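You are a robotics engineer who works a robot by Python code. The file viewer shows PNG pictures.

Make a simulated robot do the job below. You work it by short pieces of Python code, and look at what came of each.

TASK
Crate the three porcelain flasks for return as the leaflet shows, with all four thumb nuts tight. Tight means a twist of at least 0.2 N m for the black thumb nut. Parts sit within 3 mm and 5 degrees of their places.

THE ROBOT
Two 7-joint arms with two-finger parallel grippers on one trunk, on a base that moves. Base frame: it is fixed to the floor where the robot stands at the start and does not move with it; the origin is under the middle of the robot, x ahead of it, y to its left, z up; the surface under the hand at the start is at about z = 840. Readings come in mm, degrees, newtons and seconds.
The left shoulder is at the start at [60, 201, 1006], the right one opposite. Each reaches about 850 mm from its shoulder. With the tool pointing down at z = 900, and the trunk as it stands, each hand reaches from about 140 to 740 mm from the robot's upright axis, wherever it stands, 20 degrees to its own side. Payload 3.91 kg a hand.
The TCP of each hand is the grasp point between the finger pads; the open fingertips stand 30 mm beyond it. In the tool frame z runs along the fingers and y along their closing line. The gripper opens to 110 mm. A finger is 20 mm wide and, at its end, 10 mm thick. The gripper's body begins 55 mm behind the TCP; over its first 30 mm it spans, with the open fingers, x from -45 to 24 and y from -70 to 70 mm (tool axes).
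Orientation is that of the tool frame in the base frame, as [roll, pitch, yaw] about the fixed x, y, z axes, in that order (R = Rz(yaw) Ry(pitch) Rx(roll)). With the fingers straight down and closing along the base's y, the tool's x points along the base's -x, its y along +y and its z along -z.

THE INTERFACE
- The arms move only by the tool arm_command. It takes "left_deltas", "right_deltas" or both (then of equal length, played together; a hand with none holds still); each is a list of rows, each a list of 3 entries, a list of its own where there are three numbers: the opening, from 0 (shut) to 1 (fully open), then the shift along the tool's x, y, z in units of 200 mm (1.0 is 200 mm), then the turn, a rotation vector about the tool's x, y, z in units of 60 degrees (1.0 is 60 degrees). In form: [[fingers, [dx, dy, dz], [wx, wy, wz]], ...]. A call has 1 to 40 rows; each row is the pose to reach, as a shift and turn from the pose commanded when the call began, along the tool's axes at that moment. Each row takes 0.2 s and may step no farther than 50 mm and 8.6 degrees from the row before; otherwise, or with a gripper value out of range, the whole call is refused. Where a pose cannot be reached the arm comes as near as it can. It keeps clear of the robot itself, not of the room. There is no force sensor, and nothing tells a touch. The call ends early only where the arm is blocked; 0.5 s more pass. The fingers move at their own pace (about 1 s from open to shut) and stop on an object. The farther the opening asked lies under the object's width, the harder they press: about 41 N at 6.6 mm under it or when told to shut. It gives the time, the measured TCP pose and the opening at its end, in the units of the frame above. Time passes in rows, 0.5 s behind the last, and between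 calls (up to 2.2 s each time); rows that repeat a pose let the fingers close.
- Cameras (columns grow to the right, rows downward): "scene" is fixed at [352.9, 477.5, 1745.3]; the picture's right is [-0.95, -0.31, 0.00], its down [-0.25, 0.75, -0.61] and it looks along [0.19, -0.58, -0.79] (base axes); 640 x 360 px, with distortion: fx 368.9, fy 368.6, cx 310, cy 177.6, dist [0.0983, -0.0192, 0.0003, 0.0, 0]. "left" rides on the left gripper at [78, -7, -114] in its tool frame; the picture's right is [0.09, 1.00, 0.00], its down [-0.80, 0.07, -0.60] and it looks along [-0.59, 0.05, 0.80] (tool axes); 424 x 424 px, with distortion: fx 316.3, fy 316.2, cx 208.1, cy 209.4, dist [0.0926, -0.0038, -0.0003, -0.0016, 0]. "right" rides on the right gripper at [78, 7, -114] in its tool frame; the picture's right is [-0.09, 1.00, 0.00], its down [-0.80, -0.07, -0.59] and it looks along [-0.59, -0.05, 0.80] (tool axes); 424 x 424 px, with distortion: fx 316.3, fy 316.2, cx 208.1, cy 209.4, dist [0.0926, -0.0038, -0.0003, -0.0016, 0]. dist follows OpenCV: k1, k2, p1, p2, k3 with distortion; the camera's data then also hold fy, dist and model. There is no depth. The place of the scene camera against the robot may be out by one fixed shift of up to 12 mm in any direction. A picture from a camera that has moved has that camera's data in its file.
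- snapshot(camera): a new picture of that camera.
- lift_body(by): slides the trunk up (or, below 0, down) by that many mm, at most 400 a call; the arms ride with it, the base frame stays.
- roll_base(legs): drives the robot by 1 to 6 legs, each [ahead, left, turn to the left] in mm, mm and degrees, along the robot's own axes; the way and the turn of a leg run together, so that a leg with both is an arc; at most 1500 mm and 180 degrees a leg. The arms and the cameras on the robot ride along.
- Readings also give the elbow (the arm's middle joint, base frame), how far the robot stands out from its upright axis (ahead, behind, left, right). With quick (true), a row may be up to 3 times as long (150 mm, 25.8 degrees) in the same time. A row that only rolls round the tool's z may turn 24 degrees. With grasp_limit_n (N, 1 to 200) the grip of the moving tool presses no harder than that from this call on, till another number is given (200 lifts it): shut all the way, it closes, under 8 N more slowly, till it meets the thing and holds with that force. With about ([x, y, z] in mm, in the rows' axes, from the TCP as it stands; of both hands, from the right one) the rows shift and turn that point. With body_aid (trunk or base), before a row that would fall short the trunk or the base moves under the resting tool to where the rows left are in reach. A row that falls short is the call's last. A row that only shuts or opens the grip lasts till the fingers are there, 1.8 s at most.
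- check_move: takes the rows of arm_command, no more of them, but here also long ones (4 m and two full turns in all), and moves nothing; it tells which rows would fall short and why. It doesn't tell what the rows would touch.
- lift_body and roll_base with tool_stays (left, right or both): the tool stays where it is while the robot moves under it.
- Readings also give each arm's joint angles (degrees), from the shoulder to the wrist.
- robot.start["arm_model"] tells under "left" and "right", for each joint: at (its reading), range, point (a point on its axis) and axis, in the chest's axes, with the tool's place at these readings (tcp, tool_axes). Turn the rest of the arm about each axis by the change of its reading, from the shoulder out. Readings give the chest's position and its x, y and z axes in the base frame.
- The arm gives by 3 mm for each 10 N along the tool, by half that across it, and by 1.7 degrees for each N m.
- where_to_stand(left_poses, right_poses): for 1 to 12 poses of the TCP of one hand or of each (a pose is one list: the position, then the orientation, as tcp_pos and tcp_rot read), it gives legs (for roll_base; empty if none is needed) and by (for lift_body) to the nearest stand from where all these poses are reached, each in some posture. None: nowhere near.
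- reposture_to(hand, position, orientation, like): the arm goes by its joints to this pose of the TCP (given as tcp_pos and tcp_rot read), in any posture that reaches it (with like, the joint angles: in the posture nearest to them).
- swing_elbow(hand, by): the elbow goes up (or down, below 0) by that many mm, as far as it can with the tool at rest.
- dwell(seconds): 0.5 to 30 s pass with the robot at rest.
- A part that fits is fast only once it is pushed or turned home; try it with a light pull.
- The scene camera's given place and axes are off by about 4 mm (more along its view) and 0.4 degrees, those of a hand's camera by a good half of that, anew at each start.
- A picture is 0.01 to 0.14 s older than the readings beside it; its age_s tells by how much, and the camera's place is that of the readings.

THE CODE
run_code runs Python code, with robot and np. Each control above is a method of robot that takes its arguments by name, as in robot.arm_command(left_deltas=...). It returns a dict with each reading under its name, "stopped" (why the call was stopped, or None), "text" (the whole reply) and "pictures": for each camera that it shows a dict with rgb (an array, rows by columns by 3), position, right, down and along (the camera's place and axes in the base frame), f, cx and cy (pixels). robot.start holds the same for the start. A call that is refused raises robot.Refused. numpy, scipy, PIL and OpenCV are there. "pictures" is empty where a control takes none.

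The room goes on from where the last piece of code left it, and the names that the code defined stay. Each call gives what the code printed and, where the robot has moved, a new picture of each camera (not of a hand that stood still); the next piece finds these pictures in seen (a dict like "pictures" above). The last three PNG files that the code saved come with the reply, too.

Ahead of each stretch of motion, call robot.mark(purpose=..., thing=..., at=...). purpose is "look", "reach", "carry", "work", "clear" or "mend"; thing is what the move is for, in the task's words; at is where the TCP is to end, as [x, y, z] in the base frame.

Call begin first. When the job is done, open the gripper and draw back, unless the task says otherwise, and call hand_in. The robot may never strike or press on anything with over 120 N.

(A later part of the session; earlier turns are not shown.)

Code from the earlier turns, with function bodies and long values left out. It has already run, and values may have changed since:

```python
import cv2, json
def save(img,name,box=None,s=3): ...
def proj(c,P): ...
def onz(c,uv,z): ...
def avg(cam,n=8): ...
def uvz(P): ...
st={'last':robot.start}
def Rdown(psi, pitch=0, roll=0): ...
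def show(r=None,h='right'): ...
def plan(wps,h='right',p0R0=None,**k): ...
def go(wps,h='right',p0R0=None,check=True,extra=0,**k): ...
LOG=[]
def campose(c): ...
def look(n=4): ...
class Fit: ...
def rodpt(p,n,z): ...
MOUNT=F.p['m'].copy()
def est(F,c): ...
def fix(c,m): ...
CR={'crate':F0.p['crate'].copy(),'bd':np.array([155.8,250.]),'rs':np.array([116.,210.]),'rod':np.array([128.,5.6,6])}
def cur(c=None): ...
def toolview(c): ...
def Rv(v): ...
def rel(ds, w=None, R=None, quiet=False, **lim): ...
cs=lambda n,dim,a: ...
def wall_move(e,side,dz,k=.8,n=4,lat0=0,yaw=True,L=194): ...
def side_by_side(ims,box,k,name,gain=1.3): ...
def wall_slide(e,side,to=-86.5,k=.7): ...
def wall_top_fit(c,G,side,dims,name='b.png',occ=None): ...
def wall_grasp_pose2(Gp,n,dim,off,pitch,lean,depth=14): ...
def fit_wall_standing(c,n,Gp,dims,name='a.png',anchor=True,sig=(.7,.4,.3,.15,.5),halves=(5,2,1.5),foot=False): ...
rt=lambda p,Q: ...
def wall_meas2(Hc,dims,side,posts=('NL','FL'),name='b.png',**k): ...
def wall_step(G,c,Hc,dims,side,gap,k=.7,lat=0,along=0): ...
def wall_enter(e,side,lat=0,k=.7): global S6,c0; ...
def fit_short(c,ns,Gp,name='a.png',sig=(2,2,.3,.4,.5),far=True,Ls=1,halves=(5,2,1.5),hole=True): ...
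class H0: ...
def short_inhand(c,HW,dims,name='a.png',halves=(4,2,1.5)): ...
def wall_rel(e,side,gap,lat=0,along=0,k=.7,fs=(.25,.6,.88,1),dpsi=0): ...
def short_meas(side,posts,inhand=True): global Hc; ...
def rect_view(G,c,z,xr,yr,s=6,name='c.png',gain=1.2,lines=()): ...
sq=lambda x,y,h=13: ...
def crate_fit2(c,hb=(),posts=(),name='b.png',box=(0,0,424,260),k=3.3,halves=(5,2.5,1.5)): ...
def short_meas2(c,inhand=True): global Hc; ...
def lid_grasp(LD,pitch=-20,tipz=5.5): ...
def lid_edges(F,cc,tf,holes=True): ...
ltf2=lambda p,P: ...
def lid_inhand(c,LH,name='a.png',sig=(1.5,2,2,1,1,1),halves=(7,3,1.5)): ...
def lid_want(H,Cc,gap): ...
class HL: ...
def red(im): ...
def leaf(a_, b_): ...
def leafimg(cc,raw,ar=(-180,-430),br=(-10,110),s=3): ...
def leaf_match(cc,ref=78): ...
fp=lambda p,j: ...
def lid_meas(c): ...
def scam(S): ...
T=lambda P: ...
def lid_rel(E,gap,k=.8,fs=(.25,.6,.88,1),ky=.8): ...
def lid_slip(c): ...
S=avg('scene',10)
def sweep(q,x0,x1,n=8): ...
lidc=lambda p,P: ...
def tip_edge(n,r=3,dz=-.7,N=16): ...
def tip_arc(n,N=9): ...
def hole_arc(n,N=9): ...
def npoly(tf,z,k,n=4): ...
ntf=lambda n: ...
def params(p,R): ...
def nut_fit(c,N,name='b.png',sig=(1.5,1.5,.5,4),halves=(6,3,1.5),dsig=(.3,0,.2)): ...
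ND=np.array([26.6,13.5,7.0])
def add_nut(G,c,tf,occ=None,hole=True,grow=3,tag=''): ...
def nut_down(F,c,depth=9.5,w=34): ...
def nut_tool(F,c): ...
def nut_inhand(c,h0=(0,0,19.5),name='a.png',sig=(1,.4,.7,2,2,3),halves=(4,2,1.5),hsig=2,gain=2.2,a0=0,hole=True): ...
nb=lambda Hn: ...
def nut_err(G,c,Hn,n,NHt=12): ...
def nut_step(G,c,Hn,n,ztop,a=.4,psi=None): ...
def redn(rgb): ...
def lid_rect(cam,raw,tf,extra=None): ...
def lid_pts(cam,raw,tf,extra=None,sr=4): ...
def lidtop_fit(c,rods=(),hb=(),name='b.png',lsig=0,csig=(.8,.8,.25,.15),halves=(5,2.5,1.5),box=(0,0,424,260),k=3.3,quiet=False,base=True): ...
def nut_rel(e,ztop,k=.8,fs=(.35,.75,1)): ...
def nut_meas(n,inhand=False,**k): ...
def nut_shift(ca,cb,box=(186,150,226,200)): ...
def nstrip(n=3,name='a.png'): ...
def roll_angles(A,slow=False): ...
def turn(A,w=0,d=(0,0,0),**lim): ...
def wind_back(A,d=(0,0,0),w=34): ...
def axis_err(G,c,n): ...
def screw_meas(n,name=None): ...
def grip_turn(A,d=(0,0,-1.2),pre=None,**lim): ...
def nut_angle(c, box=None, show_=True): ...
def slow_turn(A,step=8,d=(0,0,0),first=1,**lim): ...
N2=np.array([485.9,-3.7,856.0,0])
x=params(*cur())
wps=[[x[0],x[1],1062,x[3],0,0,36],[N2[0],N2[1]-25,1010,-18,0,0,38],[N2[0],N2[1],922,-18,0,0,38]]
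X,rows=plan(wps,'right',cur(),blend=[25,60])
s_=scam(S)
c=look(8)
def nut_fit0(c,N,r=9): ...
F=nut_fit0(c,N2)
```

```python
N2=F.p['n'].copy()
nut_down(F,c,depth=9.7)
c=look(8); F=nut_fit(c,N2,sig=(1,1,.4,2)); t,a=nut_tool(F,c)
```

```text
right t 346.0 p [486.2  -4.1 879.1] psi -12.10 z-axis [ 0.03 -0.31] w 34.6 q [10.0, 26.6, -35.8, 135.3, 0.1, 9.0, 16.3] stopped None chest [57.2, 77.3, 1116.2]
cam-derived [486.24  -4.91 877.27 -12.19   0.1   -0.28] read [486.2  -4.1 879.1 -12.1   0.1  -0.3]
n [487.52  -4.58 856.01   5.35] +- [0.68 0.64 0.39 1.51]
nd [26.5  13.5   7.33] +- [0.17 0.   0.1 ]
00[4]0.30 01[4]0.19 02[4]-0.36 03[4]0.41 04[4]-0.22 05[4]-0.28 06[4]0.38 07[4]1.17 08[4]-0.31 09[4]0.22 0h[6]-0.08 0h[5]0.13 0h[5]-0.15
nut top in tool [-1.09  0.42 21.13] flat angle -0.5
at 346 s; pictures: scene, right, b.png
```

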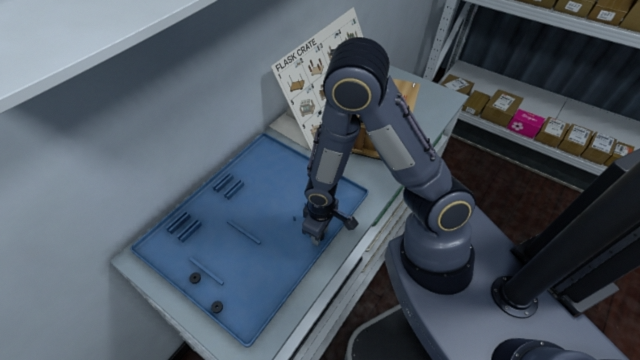

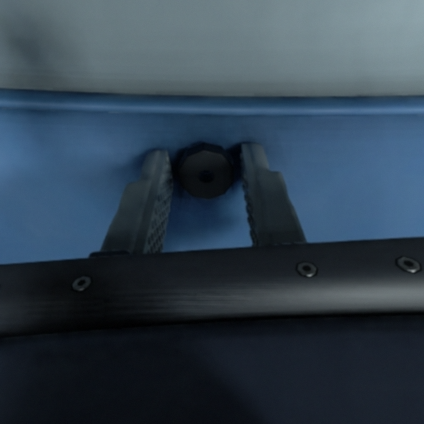

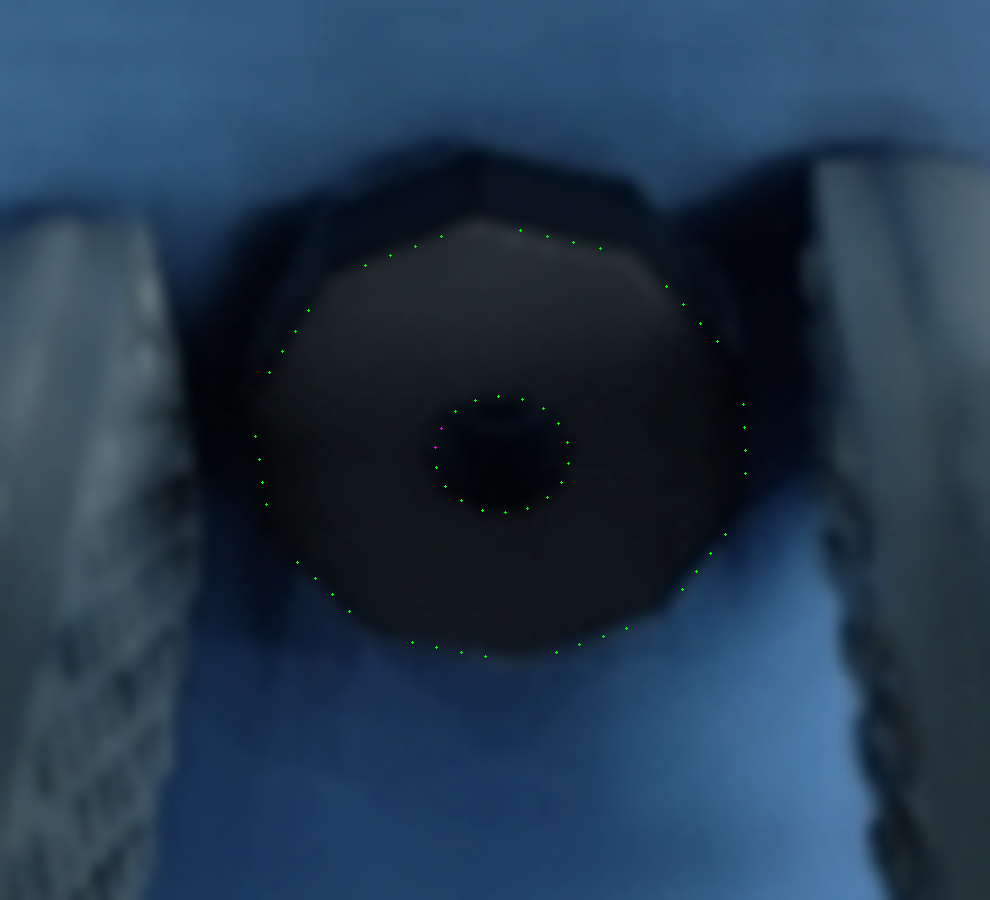

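```python
def nut_grip(t,zt=20.2,bias=0):
    R=cur()[1]; d=R@np.array([t[0]-bias,t[1],t[2]-zt])*.9
    rel([d,d],w=[st['w']['right']-3,0],grasp_limit_n=26); st['cmd'][:3]+=d
t2=t+[-.3,0,.5]
nut_grip(t2)
c=look(8); rp=rodpt(CR,'NR',128); x=params(*cur())
robot.mark(purpose='carry',thing='second thumb nut',at=[float(a) for a in (rp+[0,0,22]).round()])
wps=[[x[0],x[1],905,x[3],0,0,0],[x[0]-5,x[1]-40,1040,x[3]+8,0,0,0],[420,-300,1075,55,0,0,0],[rp[0]+6,rp[1]+25,1070,108,0,0,0],[rp[0],rp[1],1060,108,0,0,0]]
X,rows=plan(wps,'right',cur(),blend=[5,60,100,10],v=40); print(len(rows),robot.check_move(right_deltas=rows)['text'])
```

```text
right t 347.3 p [487.9  -3.1 875.8] psi -12.20 z-axis [-0.08  0.12] w 24.9 q [10.8, 26.9, -34.9, 135.1, 0.3, 8.9, 16.1] stopped None chest [57.1, 77.2, 1116.1]
cam-derived [487.72  -2.85 875.53 -12.11   0.1    0.05] read [487.9  -3.1 875.8 -12.2  -0.1   0.1]
21 every row is in reach
at 347 s; pictures: scene, right
```

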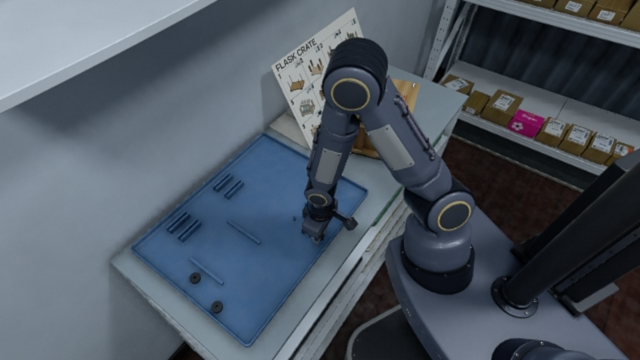

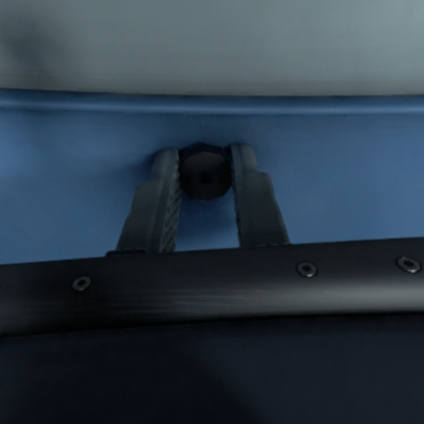

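```python
go(wps,p0R0=cur(),blend=[5,60,100,10],v=40,extra=1)
c=look(8); Hn=nut_inhand(c,h0=(0,0,19.8),hsig=.1,sig=(1,.4,.5,1,1,3))
G=lidtop_fit(c,('NR',),hb=nb(Hn),lsig=(.5,.5,.1,.2),halves=(6,3,1.5)); e=nut_err(G,c,Hn,'NR')
```

```text
right t 352.7 p [ 344.9 -561.5 1062.5] psi 108.00 z-axis [-0.13  0.06] w 24.9 q [-19.6, -64.7, -69.9, 58.1, -75.4, 99.4, -156.6] stopped None chest [56.6, 77.1, 1117.7]
cam-derived [ 343.61 -558.93 1062.85  108.      0.27    0.15] read [ 344.9 -561.5 1062.5  108.     0.1    0.1]
h [-0.74 -0.03 19.09 -0.1   0.9   0.71] +- [0.24 0.06 0.4  0.59 0.48 1.05]
nd [26.77  8.71  7.15] +- [0.1  0.09 0.1 ]
0b1[4]0.06 0t1[4]0.45 0b2[5]-0.12 0t2[5]0.45 0b3[5]-0.14 0t3[5]0.55 0b4[3]0.02 0t4[1]0.84 0f6[3]-0.12 0f7[5]-0.06 0f8[5]-0.09 0f9[4]-0.11 0h[6]-0.40 0h[6]0.10 0h[6]0.17
crate [ 401.39 -456.93  864.84   -0.81] +- [0.58 0.58 0.24 0.11]
lr [  0.18   0.21 114.12   0.3 ] +- [0.23 0.2  0.1  0.12]
0e0[5]-0.03 0e2[14]0.08 0e3[44]0.13 0tNR[7]0.41 0hNR[9]-0.55 0rNR[4]-0.22 0rNR[5]0.10
letters [[0.0, -0.1], [0.1, -0.0]]
nut top rel. rod tip [ 1.12  2.97 50.81] axis lean [0.06 0.68] tool [ 343.3  -558.9  1062.74  107.99    0.28    0.16]
at 353 s; pictures: scene, right, a.png, b.png
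```

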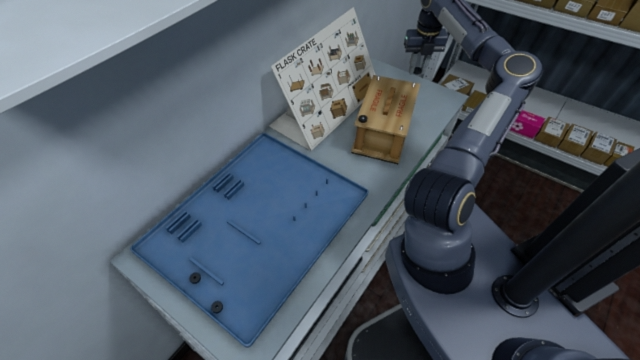

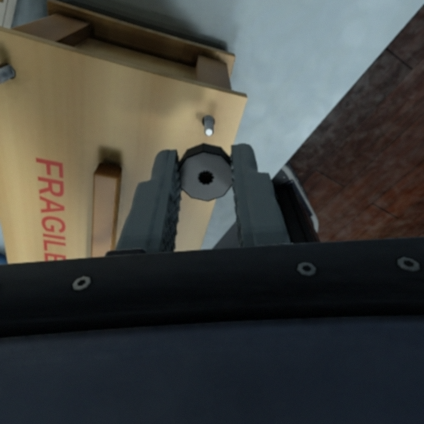

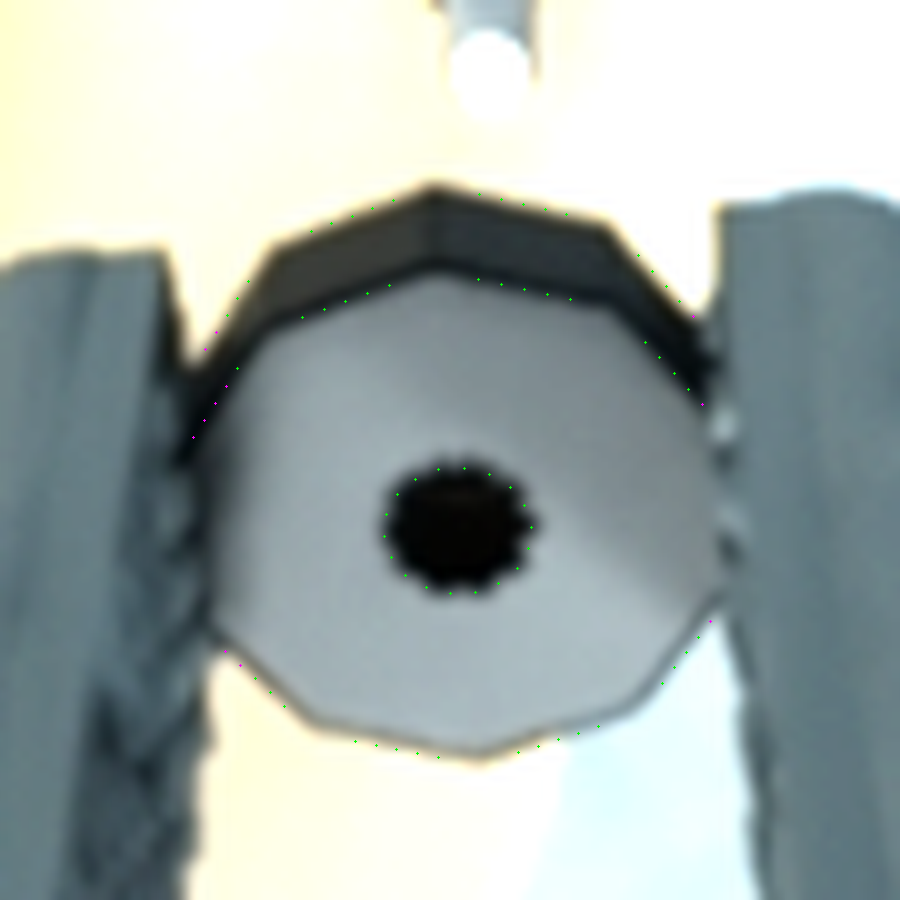

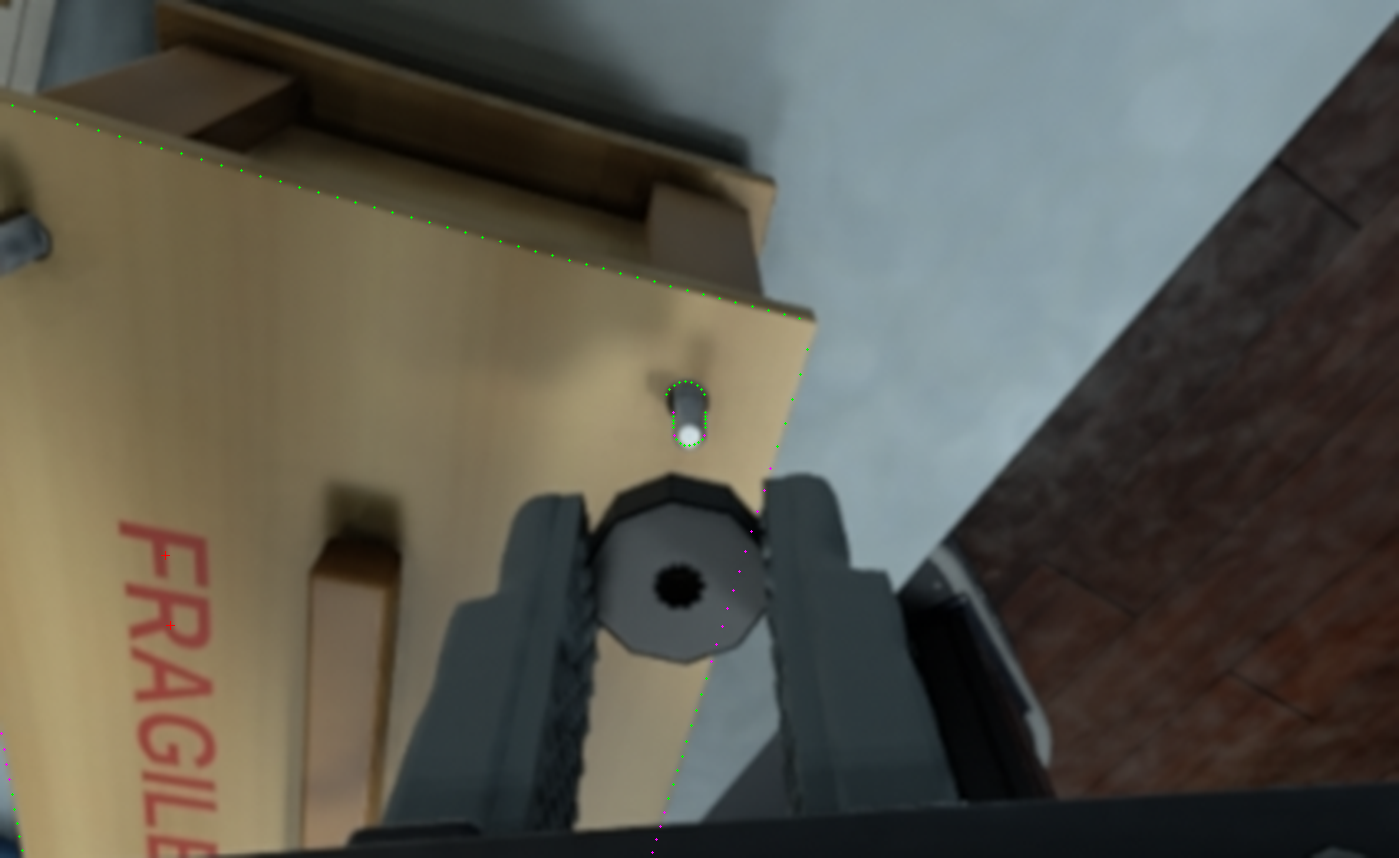

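```python
Hn.p['h'][3:5]=0; LR=np.array([.15,0,114.1,.3]); CR['crate']=np.array([401.2,-456.9,864.83,-.87])
G=lidtop_fit(c,(),hb=nb(Hn),name=None,quiet=True)
nut_step(G,c,Hn,'NR',15.5,a=.35,psi=116)
c,G,e=nut_meas('NR'); cA=c
```

```text
right t 354.0 p [ 343.6 -563.4 1024.8] psi 115.90 z-axis [-0.   -0.22] w 24.9 q [-19.8, -68.1, -71.5, 60.8, -77.4, 95.7, -163.5] stopped None chest [56.5, 77.0, 1117.7]
cam-derived [ 344.5  -562.05 1024.52  115.93   -0.21   -0.02] read [ 343.6 -563.4 1024.8  115.9   -0.2    0.1]
nut top rel. rod tip [-0.19  0.09 13.09] axis lean [-0.09  0.17] tool [ 343.17 -561.84 1024.98  115.94   -0.19   -0.  ]
crate [ 402.49 -457.1   864.79   -0.77] pts 0
at 354 s; pictures: scene, right, b.png
```

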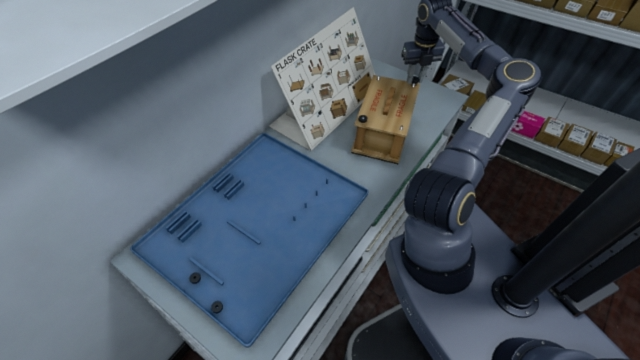

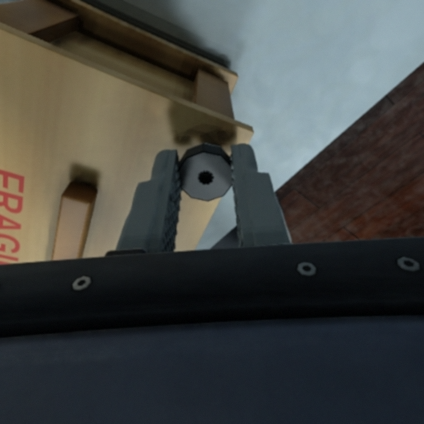

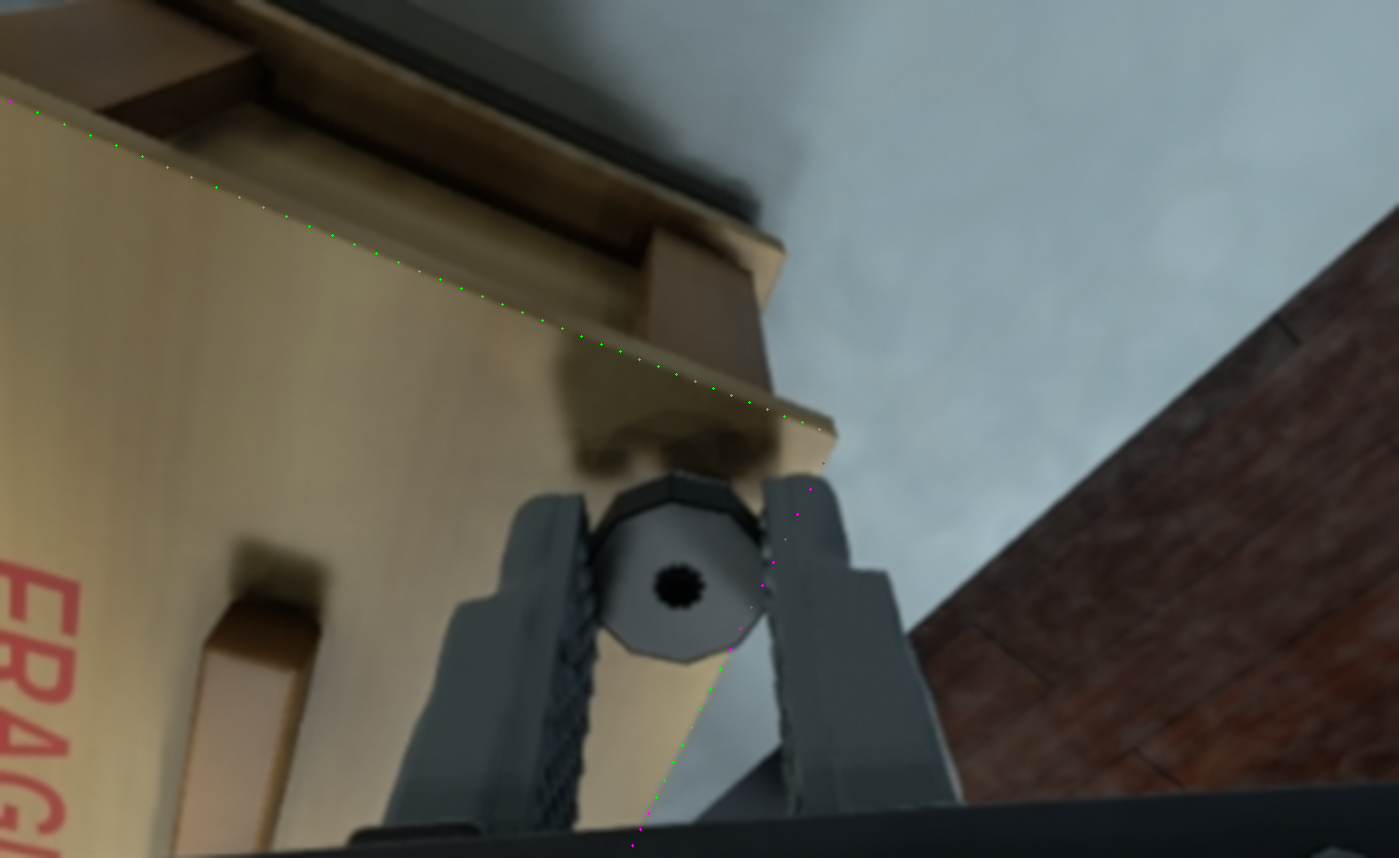

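```python
nut_rel(e,-.2,k=.6,fs=(.1,.25,.45,.65,.85,1))
c,G,e=nut_meas('NR',name=None); print(nut_shift(cA,c),st['cmd']); nstrip(2)
```

```text
right t 355.4 p [ 344.8 -564.1 1013.7] psi 115.90 z-axis [-0.09 -0.04] w 24.8 q [-20.2, -69.1, -72.4, 61.2, -77.9, 94.8, -163.3] stopped None chest [55.0, 76.2, 1116.8]
cam-derived [ 342.79 -563.25 1013.51  115.89    0.08    0.04] read [ 344.8 -564.1 1013.7  115.9   -0.     0.1]
nut top rel. rod tip [-0.21  0.58  2.14] axis lean [ 0.09 -0.07] tool [ 342.38 -562.25 1014.01  115.88    0.1     0.05]
crate [ 401.61 -457.88  864.78   -0.73] pts 0
[-0.01  0.65  0.49] [ 342.33 -561.64 1014.14  116.      0.      0.      0.  ]
at 355 s; pictures: scene, right, a.png
```

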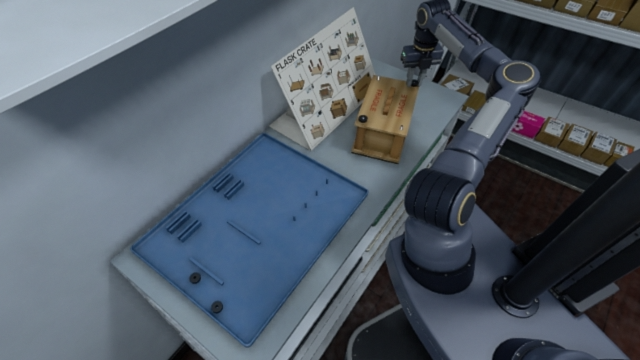

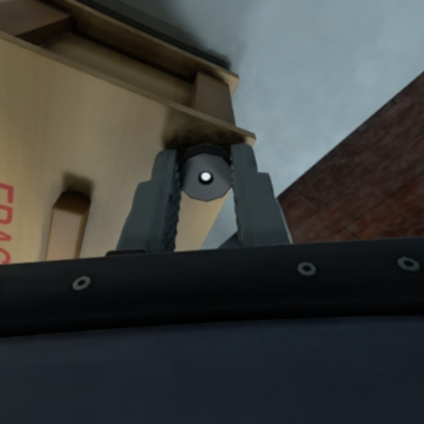

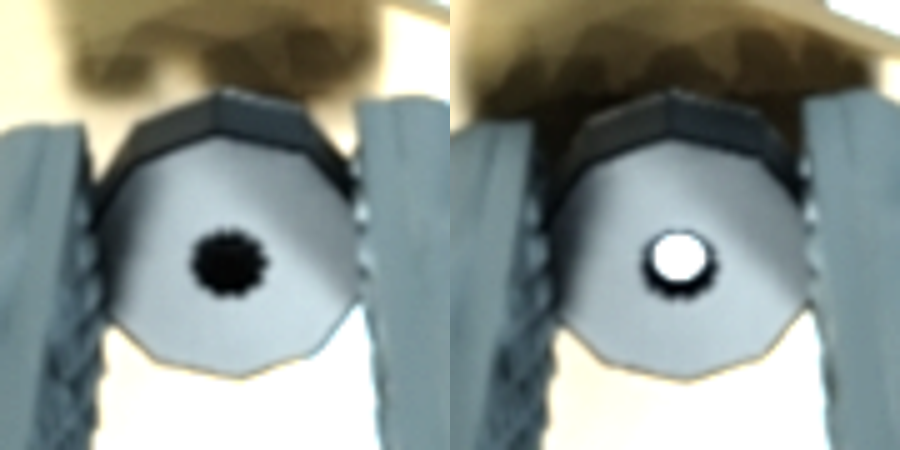

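```python
robot.mark(purpose='work',thing='second thumb nut',at=[342,-562,1012])
def turn_about(A,ab,d=(0,0,0),**lim):
    R=Rdown(*st['cmd'][3:6]); dt=[float(v) for v in R.T@np.array(d,float)/200]
    rows=([[0,dt,[0,0,0]]] if np.any(d) else [])+[[0,dt,[0,0,float(a/60)]] for a in roll_angles(A)]
    try: r=robot.arm_command(right_deltas=rows,about=[float(v) for v in ab],**lim); R2=R@Rv([0,0,A]); st['cmd'][:3]+=R@ab-R2@ab
    except robot.Refused as ex: print('refused',ex); r=robot.arm_command(right_deltas=rows,**lim)
    st['last']=r; st['w']['right']=0; st['cmd'][:3]+=d; st['cmd'][3]-=A; show()
    if r['stopped']: print(r['text'])
a0=nut_angle(c,show_=False)
turn_about(356,np.array([-.6,0,0.]),d=(0,-.2,-.8))
c,G,e=screw_meas('NR'); nstrip(); a=nut_angle(c,show_=False); TOT=356
```

```text
nut in hand [-1.22 -0.16] angle 0.1 +- 1.4 (cw from above) [(np.float64(0.13), np.float64(2.6)), (np.float64(0.13), np.float64(2.7)), (np.float64(0.12), np.float64(0.1))]
right t 359.3 p [ 343.8 -562.2 1011.5] psi 120.30 z-axis [0.09 0.05] w 24.6 q [-26.9, -41.2, -130.4, 61.3, -22.4, 70.6, 172.3] stopped None chest [55.6, 77.8, 1116.5]
cam-derived [ 342.85 -562.4  1012.17 -239.77    0.03   -0.23] read [ 343.8 -562.2 1011.5 -239.7   -0.    -0.1]
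tool axis rel. rod [ 0.06 -0.16] fingertips above lid 3.6 psi -239.78 cmd [ 342.4 -561.8 1013.3 -240. ] crate [ 401.69 -457.4   864.8    -0.72]
nut in hand [-1.13  0.  ] angle 2.8 +- 1.1 (cw from above) [(np.float64(0.11), np.float64(3.8)), (np.float64(0.11), np.float64(4.0)), (np.float64(0.11), np.float64(2.8))]
at 359 s; pictures: scene, right, a.png
```

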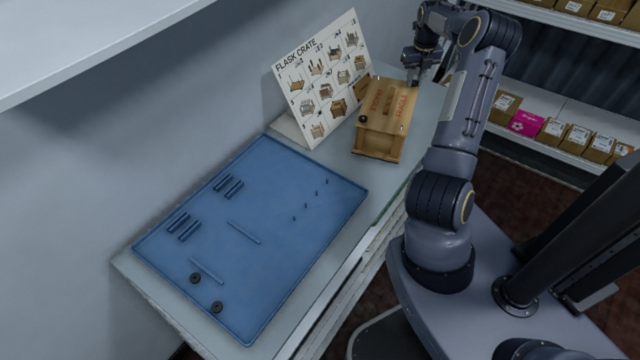

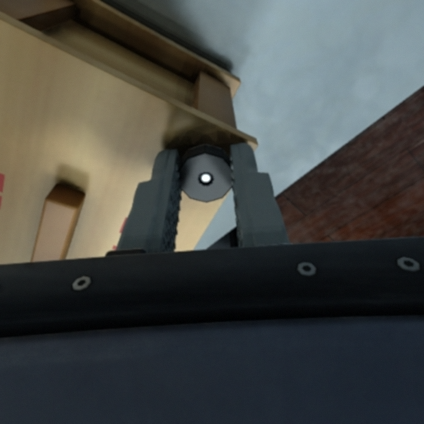

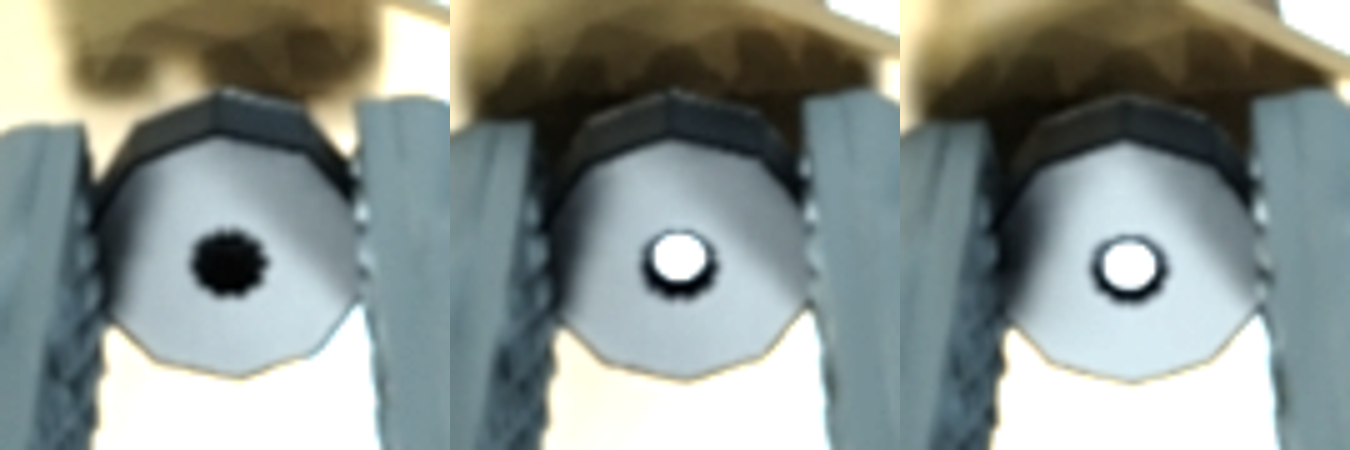

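```python
def stroke(back,fwd,up=(0,0,1.0),feed=-1.0,w=34,tail=()):
    R=Rdown(*st['cmd'][3:6]); f=lambda d:[float(v) for v in R.T@np.array(d,float)/200]; up=np.array(up,float); dn=up+[0,0,feed]; rz_=lambda a:[0,0,float(a/60)]
    rows=[[w/110,[0,0,0],[0,0,0]],[w/110,f(up),[0,0,0]]]+[[w/110,f(up),rz_(a)] for a in roll_angles(-back)]+[[0,f(up),rz_(-back)],[0,f(dn),rz_(-back)]]+[[0,f(dn),rz_(a-back)] for a in roll_angles(fwd)]+[[0,f(dn),rz_(fwd+a-back)] for a in tail]
    r=robot.arm_command(right_deltas=rows); st['last']=r; st['w']['right']=0; st['cmd'][:3]+=dn; st['cmd'][3]+=back-fwd-(tail[-1] if len(tail) else 0); show()
    if r['stopped']: print(r['text'])
def after(n,a0,back):
    c,G,e=screw_meas(n); a=nut_angle(c,show_=False); lag=.5*(params(*est(G,c))[3]+params(*c['tcp'])[3])-st['cmd'][3]
    print('slip %.1f'%((a0+back-a+18)%36-18),'wrist lag %.2f'%lag); nstrip(); return c,G,e,a
stroke(356,344,up=(0,0,2.2)); TOT+=344
c,G,e,a=after('NR',a,356)
```

```text
right t 368.7 p [ 345.5 -564.  1010.7] psi 131.80 z-axis [0.15 0.13] w 24.7 q [-25.8, -42.1, -127.5, 61.2, -24.8, 71.2, 161.9] stopped None chest [56.2, 76.7, 1115.3]
cam-derived [ 343.78 -563.54 1009.74 -228.11    0.     -0.24] read [ 345.5 -564.  1010.7 -228.2   -0.    -0.2]
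tool axis rel. rod [ 0.54 -5.06] fingertips above lid 0.7 psi -228.10 cmd [ 342.4 -561.8 1014.5 -228. ] crate [ 402.03 -455.61  864.84   -0.86]
nut in hand [-1.45 -0.01] angle 0.3 +- 1.1 (cw from above) [(np.float64(0.1), np.float64(0.3)), (np.float64(0.11), np.float64(0.4)), (np.float64(0.1), np.float64(0.1))]
slip -1.4 wrist lag -0.15
at 369 s; pictures: scene, right, a.png
```

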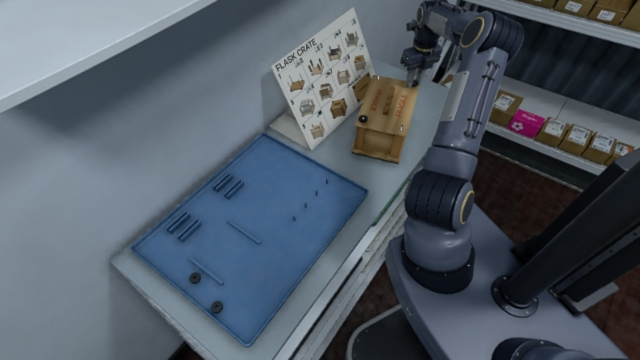

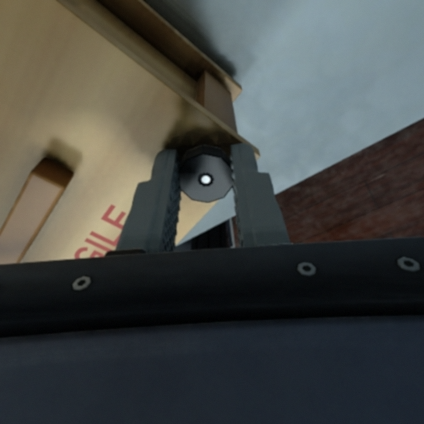

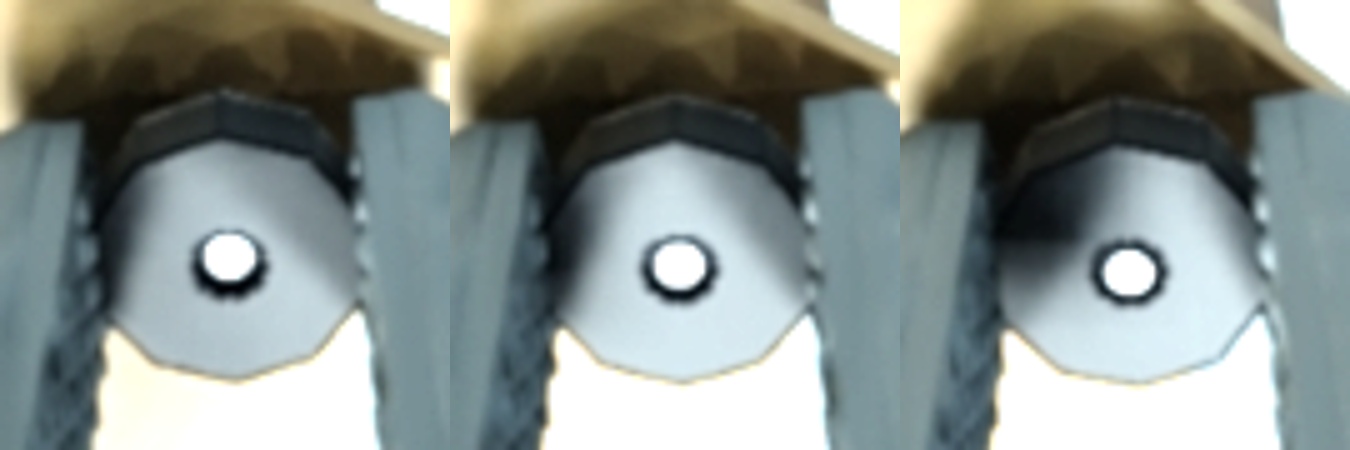

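```python
def tip_err(c,n):
    z=.5*(campose(c)[0][2]+c['tcp'][0][2]); t=toolview(c); im=c['rgb'].astype(float).mean(2)
    sm=cv2.GaussianBlur(im,(0,0),2)-cv2.GaussianBlur(im,(0,0),5); sub=sm[168:187,199:212]; k=np.unravel_index(sub.argmax(),sub.shape); y,x=168+k[0],199+k[1]
    q=lambda a,b,c_:.5*(a-c_)/(a-2*b+c_); uv=[x+q(*sm[y,x-1:x+2]),y+q(*sm[y-1:y+2,x])]
    P=np.ravel(onz(t,uv,z-992.8)); R=cur(c)[1]; e=-R@np.r_[P[:2],0]
    print('tip px',np.round(uv,1),'rod in tool',P[:2].round(2),'axis rel rod',e[:2].round(2),'tips above lid %.1f'%(z-30-978.9),'cmd',st['cmd'][:4].round(1)); return e,z
for q in LOG[-2:]: tip_err(q,'NR')
def after(n,a0,back):
    c=look(8); e,z=tip_err(c,n); a=nut_angle(c,show_=False); lag=.5*(params(*campose(c))[3]+params(*c['tcp'])[3])-st['cmd'][3]
    print('slip %.1f'%((a0+back-a+18)%36-18),'wrist lag %.2f'%lag,'total',TOT); nstrip(); return c,e,z,a
stroke(344,344,up=(0,0,3.0),feed=-.8); TOT+=344
c,e,z,a=after('NR',a,344)
```

```text
tip px [205.4 177.6] rod in tool [-0.77 -1.26] axis rel rod [-0.7 -1.3] tips above lid 2.9 cmd [ 342.4 -561.8 1014.5 -228. ]
tip px [205.5 179. ] rod in tool [-0.6  -1.18] axis rel rod [-0.48 -1.24] tips above lid 1.3 cmd [ 342.4 -561.8 1014.5 -228. ]
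right t 377.8 p [ 344.7 -563.4 1014.4] psi 131.90 z-axis [ 0.27 -0.16] w 25.0 q [-25.3, -42.0, -126.8, 61.6, -25.1, 70.9, 162.1] stopped None chest [56.3, 75.8, 1116.5]
cam-derived [ 344.58 -562.08 1014.06 -228.12   -0.26   -0.12] read [ 344.7 -563.4 1014.4 -228.1   -0.3   -0.1]
tip px [205.3 175.6] rod in tool [-1.03 -1.33] axis rel rod [-0.3  -1.65] tips above lid 5.3 cmd [ 342.4 -561.8 1016.7 -228. ]
nut in hand [1.02 0.21] angle -16.3 +- 1.1 (cw from above) [(np.float64(0.12), np.float64(-15.1)), (np.float64(0.14), np.float64(-16.9)), (np.float64(0.1), np.float64(-16.3))]
slip 0.6 wrist lag -0.11 total 1044
at 378 s; pictures: scene, a.png
```

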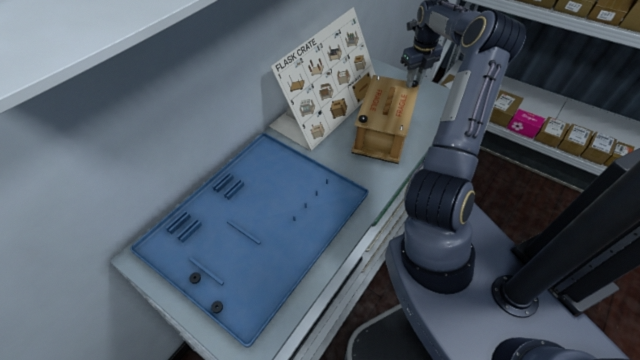

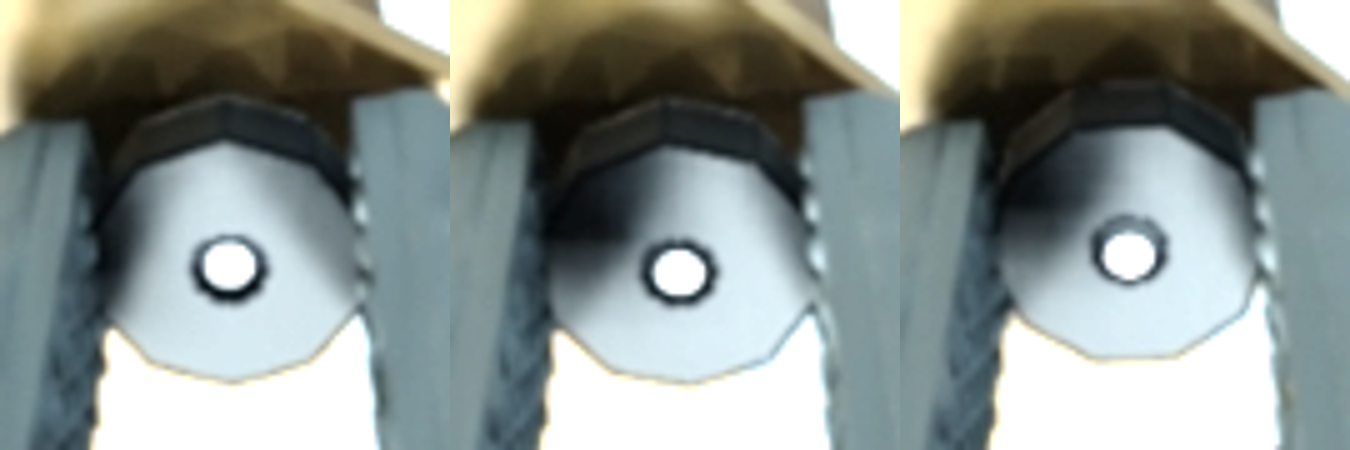

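```python
def tip_err(c,n):
    z=.5*(campose(c)[0][2]+c['tcp'][0][2]); t=fix(toolview(c),MOUNT); im=c['rgb'].astype(float).mean(2)
    sm=cv2.GaussianBlur(im,(0,0),2)-cv2.GaussianBlur(im,(0,0),5); sub=sm[168:187,199:212]; k=np.unravel_index(sub.argmax(),sub.shape); y,x=168+k[0],199+k[1]
    q=lambda a,b,c_:.5*(a-c_)/(a-2*b+c_); uv=[x+q(*sm[y,x-1:x+2]),y+q(*sm[y-1:y+2,x])]
    P=np.ravel(onz(t,uv,z-992.8)); R=cur(c)[1]; e=-R@np.r_[P[:2],0]
    print('tip px',np.round(uv,1),'rod in tool',P[:2].round(2),'axis rel rod',e[:2].round(2),'tips above lid %.1f'%(z-30-978.9),'cmd',st['cmd'][:4].round(1)); return e,z
for q in LOG[-3:]: tip_err(q,'NR')
stroke(344,344,up=(0,0,.4),feed=-1.0); TOT+=344
c,e,z,a=after('NR',a,344)
```

```text
tip px [205.4 177.6] rod in tool [-0.67  0.02] axis rel rod [ 0.36 -0.56] tips above lid 2.9 cmd [ 342.4 -561.8 1016.7 -228. ]
tip px [205.5 179. ] rod in tool [-0.49  0.1 ] axis rel rod [ 0.41 -0.3 ] tips above lid 1.3 cmd [ 342.4 -561.8 1016.7 -228. ]
tip px [205.3 175.6] rod in tool [-0.94 -0.04] axis rel rod [ 0.6  -0.73] tips above lid 5.3 cmd [ 342.4 -561.8 1016.7 -228. ]
right t 387.0 p [ 345.9 -564.3 1013. ] psi 132.00 z-axis [ 0.41 -0.3 ] w 23.4 q [-25.3, -41.9, -126.7, 61.4, -25.0, 71.1, 161.8] stopped None chest [55.6, 75.6, 1114.9]
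cam-derived [ 344.28 -563.46 1013.04 -227.9    -0.35   -0.14] read [ 345.9 -564.3 1013.  -228.    -0.5   -0.1]
tip px [205.6 177.9] rod in tool [-1.57  0.03] axis rel rod [ 1.07 -1.14] tips above lid 4.1 cmd [ 342.4 -561.8 1016.1 -228. ]
nut in hand [0.16 0.24] angle 4.9 +- 1.2 (cw from above) [(np.float64(0.15), np.float64(4.9)), (np.float64(0.15), np.float64(5.0)), (np.float64(0.44), np.float64(-13.4))]
slip -1.2 wrist lag 0.05 total 1388
at 387 s; pictures: scene, a.png
```

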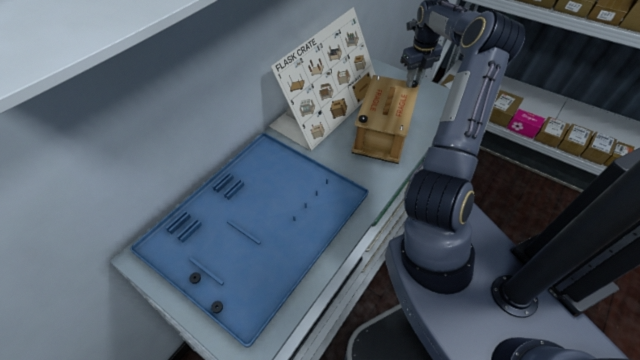

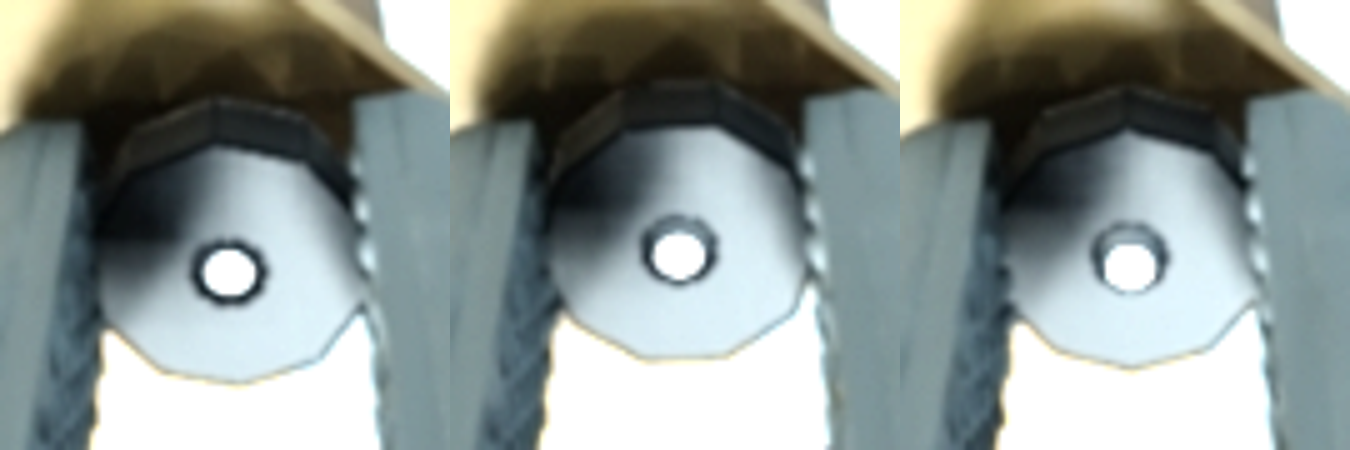

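```python
stroke(290,96,up=(-.5,.6,.6),feed=-.6,tail=(8,16)); TOT+=112
c,e,z,a=after('NR',a,290)
```

```text
right t 394.6 p [ 343.4 -563.8 1013.3] psi -49.50 z-axis [-0.01 -0.14] w 23.5 q [-18.3, -55.4, -96.4, 61.7, -53.5, 80.9, -3.9] stopped None chest [56.5, 76.4, 1117.7]
cam-derived [ 343.17 -562.45 1013.09  -49.53    0.2    -0.12] read [ 343.4 -563.8 1013.3  -49.5    0.1   -0.1]
tip px [206.1 167.6] rod in tool [4.01 0.81] axis rel rod [ 1.99 -3.57] tips above lid 4.3 cmd [ 341.9 -561.2 1016.1  -50. ]
nut in hand [2.46 0.24] angle -15.6 +- 1.1 (cw from above) [(np.float64(0.08), np.float64(-15.6)), (np.float64(0.09), np.float64(-16.1)), (np.float64(0.14), np.float64(-16.0))]
slip -13.5 wrist lag 0.48 total 1500
at 395 s; pictures: scene, right, a.png
```

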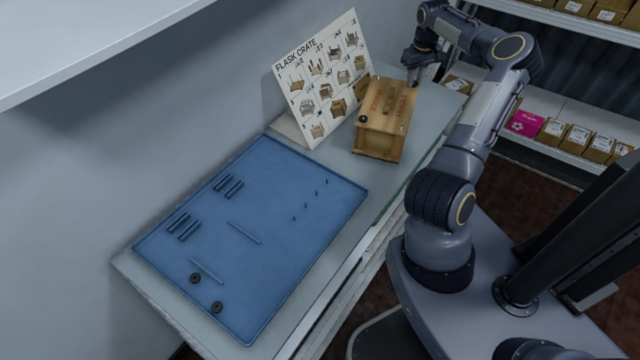

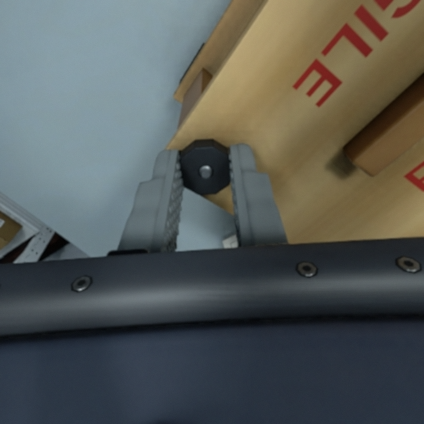

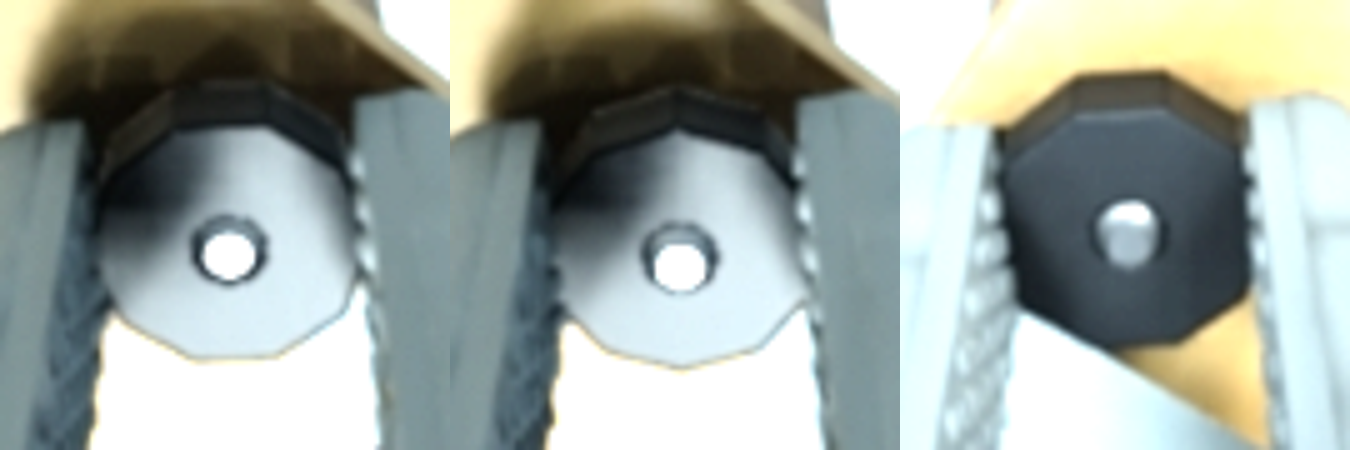

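```python
slow_turn(8,step=3,first=0); TOT+=8
c,e,z,a=after('NR',a,0)
```

```text
right t 395.6 p [ 343.2 -563.7 1013.2] psi -57.10 z-axis [0.08 0.05] w 24.1 q [-18.5, -54.9, -97.4, 61.4, -52.3, 80.6, 3.2] stopped None chest [56.4, 76.7, 1117.7]
cam-derived [ 342.47 -563.22 1014.27  -57.16    0.06    0.11] read [ 343.2 -563.7 1013.2  -57.1   -0.     0.1]
tip px [205.8 168.2] rod in tool [3.42 0.62] axis rel rod [ 1.33 -3.22] tips above lid 4.8 cmd [ 341.9 -561.2 1016.1  -58. ]
nut in hand [2.1  0.25] angle 13.5 +- 1.2 (cw from above) [(np.float64(0.13), np.float64(13.4)), (np.float64(0.12), np.float64(13.5)), (np.float64(0.12), np.float64(13.7))]
slip 6.8 wrist lag 0.87 total 1508
at 396 s; pictures: scene, right, a.png
```

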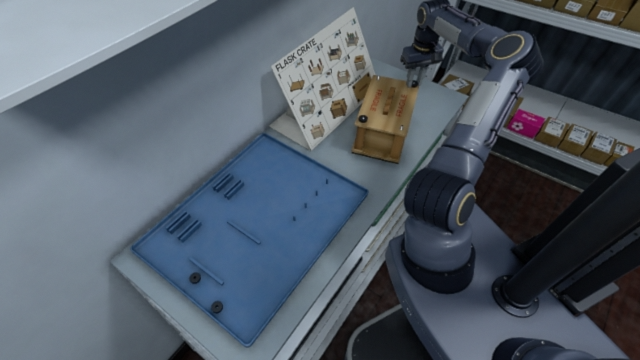

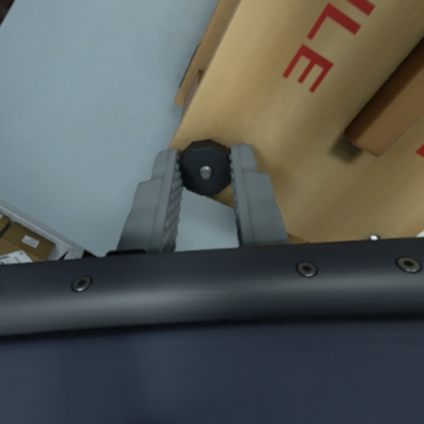

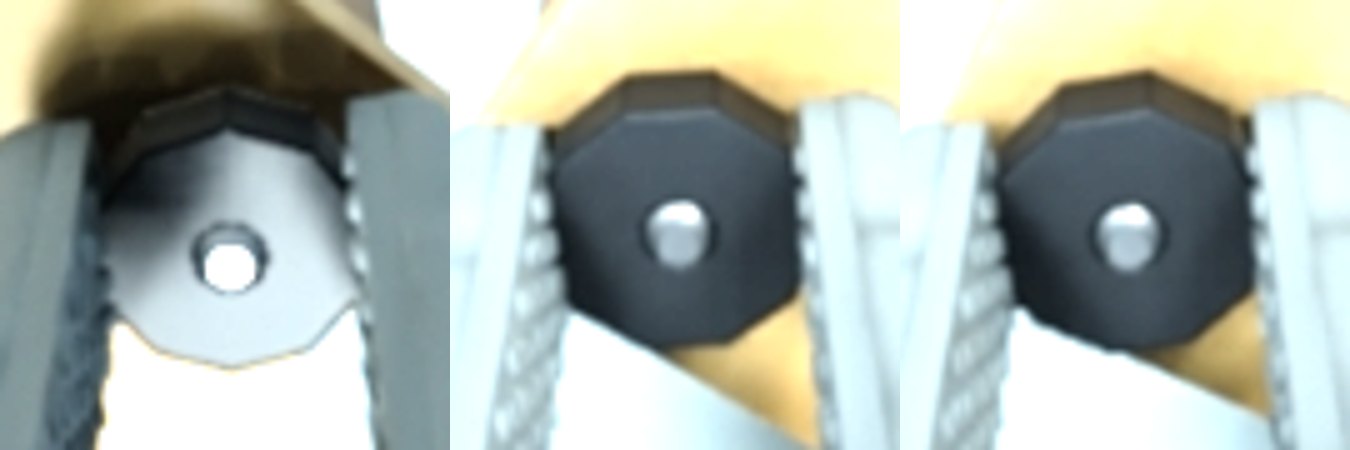

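```python
DONE=['FL','NR']
S=avg('scene',12); s_=scam(S)
for nm,uv,z in (('n3',(217,307),856),('n4',(195,278),856),('rail a',(191,259.5),850),('rail b',(223,283),850),('rim a',(132,248),858),('rim b',(247,346),858),('rim c',(367,191),858)):
    P=onz(s_,uv,z); print(nm,np.ravel(P).round(),uvz(P)[0].round())
save(S['rgb'],'a.png',(150,230,290,350),7)
x=params(*cur())
N4=np.array([751.1,207.9,856,0]); N3=np.array([664,256,856,0.])
for N in (N3,N4):
  for psi in (-19,16,71):
    wps=[[x[0],x[1],1072,x[3],0,0,36],[N[0]-25,N[1]-50,1030,psi,0,0,38],[N[0],N[1],922,psi,0,0,38],[N[0],N[1],876,psi,0,0,38]]
    X,rows=plan(wps,'right',cur(),blend=[22,60,5]); print(N[:2],psi,len(rows),robot.check_move(right_deltas=rows)['text'][:300])
```

```text
n3 [661. 258. 856.] [544. 456. 856.]
n4 [748. 210. 856.] [641. 439. 856.]
rail a [786. 167. 850.] [691. 410. 850.]
rail b [677. 199. 850.] [578. 405. 850.]
rim a [945. 187. 858.] [835. 480. 858.]
rim b [556. 314. 858.] [426. 476. 858.]
rim c [ 396. -192.  858.] [436. -55. 858.]
[664. 256.] -19 26 every row is in reach
[664. 256.] 16 26 every row is in reach
[664. 256.] 71 26 every row is in reach
[751.1 207.9] -19 26 right hand would fall short: row 24, 25, 26 (row 24: joint 1 at its end (1 is at the shoulder); short by 37.0 mm and 0.0 degrees; another posture of the arm reaches the last pose; with body_aid the robot looks for a place from which the rows are in reach)
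[751.1 207.9] 16 26 right hand would fall short: row 24, 25, 26 (row 24: joint 1 at its end (1 is at the shoulder); short by 31.0 mm and 0.0 degrees; another posture of the arm reaches the last pose; with body_aid the robot looks for a place from which the rows are in reach)
[751.1 207.9] 71 26 right hand would fall short: row 24, 25, 26 (row 24: joint 1 at its end (1 is at the shoulder); short by 31.0 mm and 0.0 degrees; another posture of the arm reaches the last pose; with body_aid the robot looks for a place from which the rows are in reach)
at 396 s; pictures: scene, a.png
```

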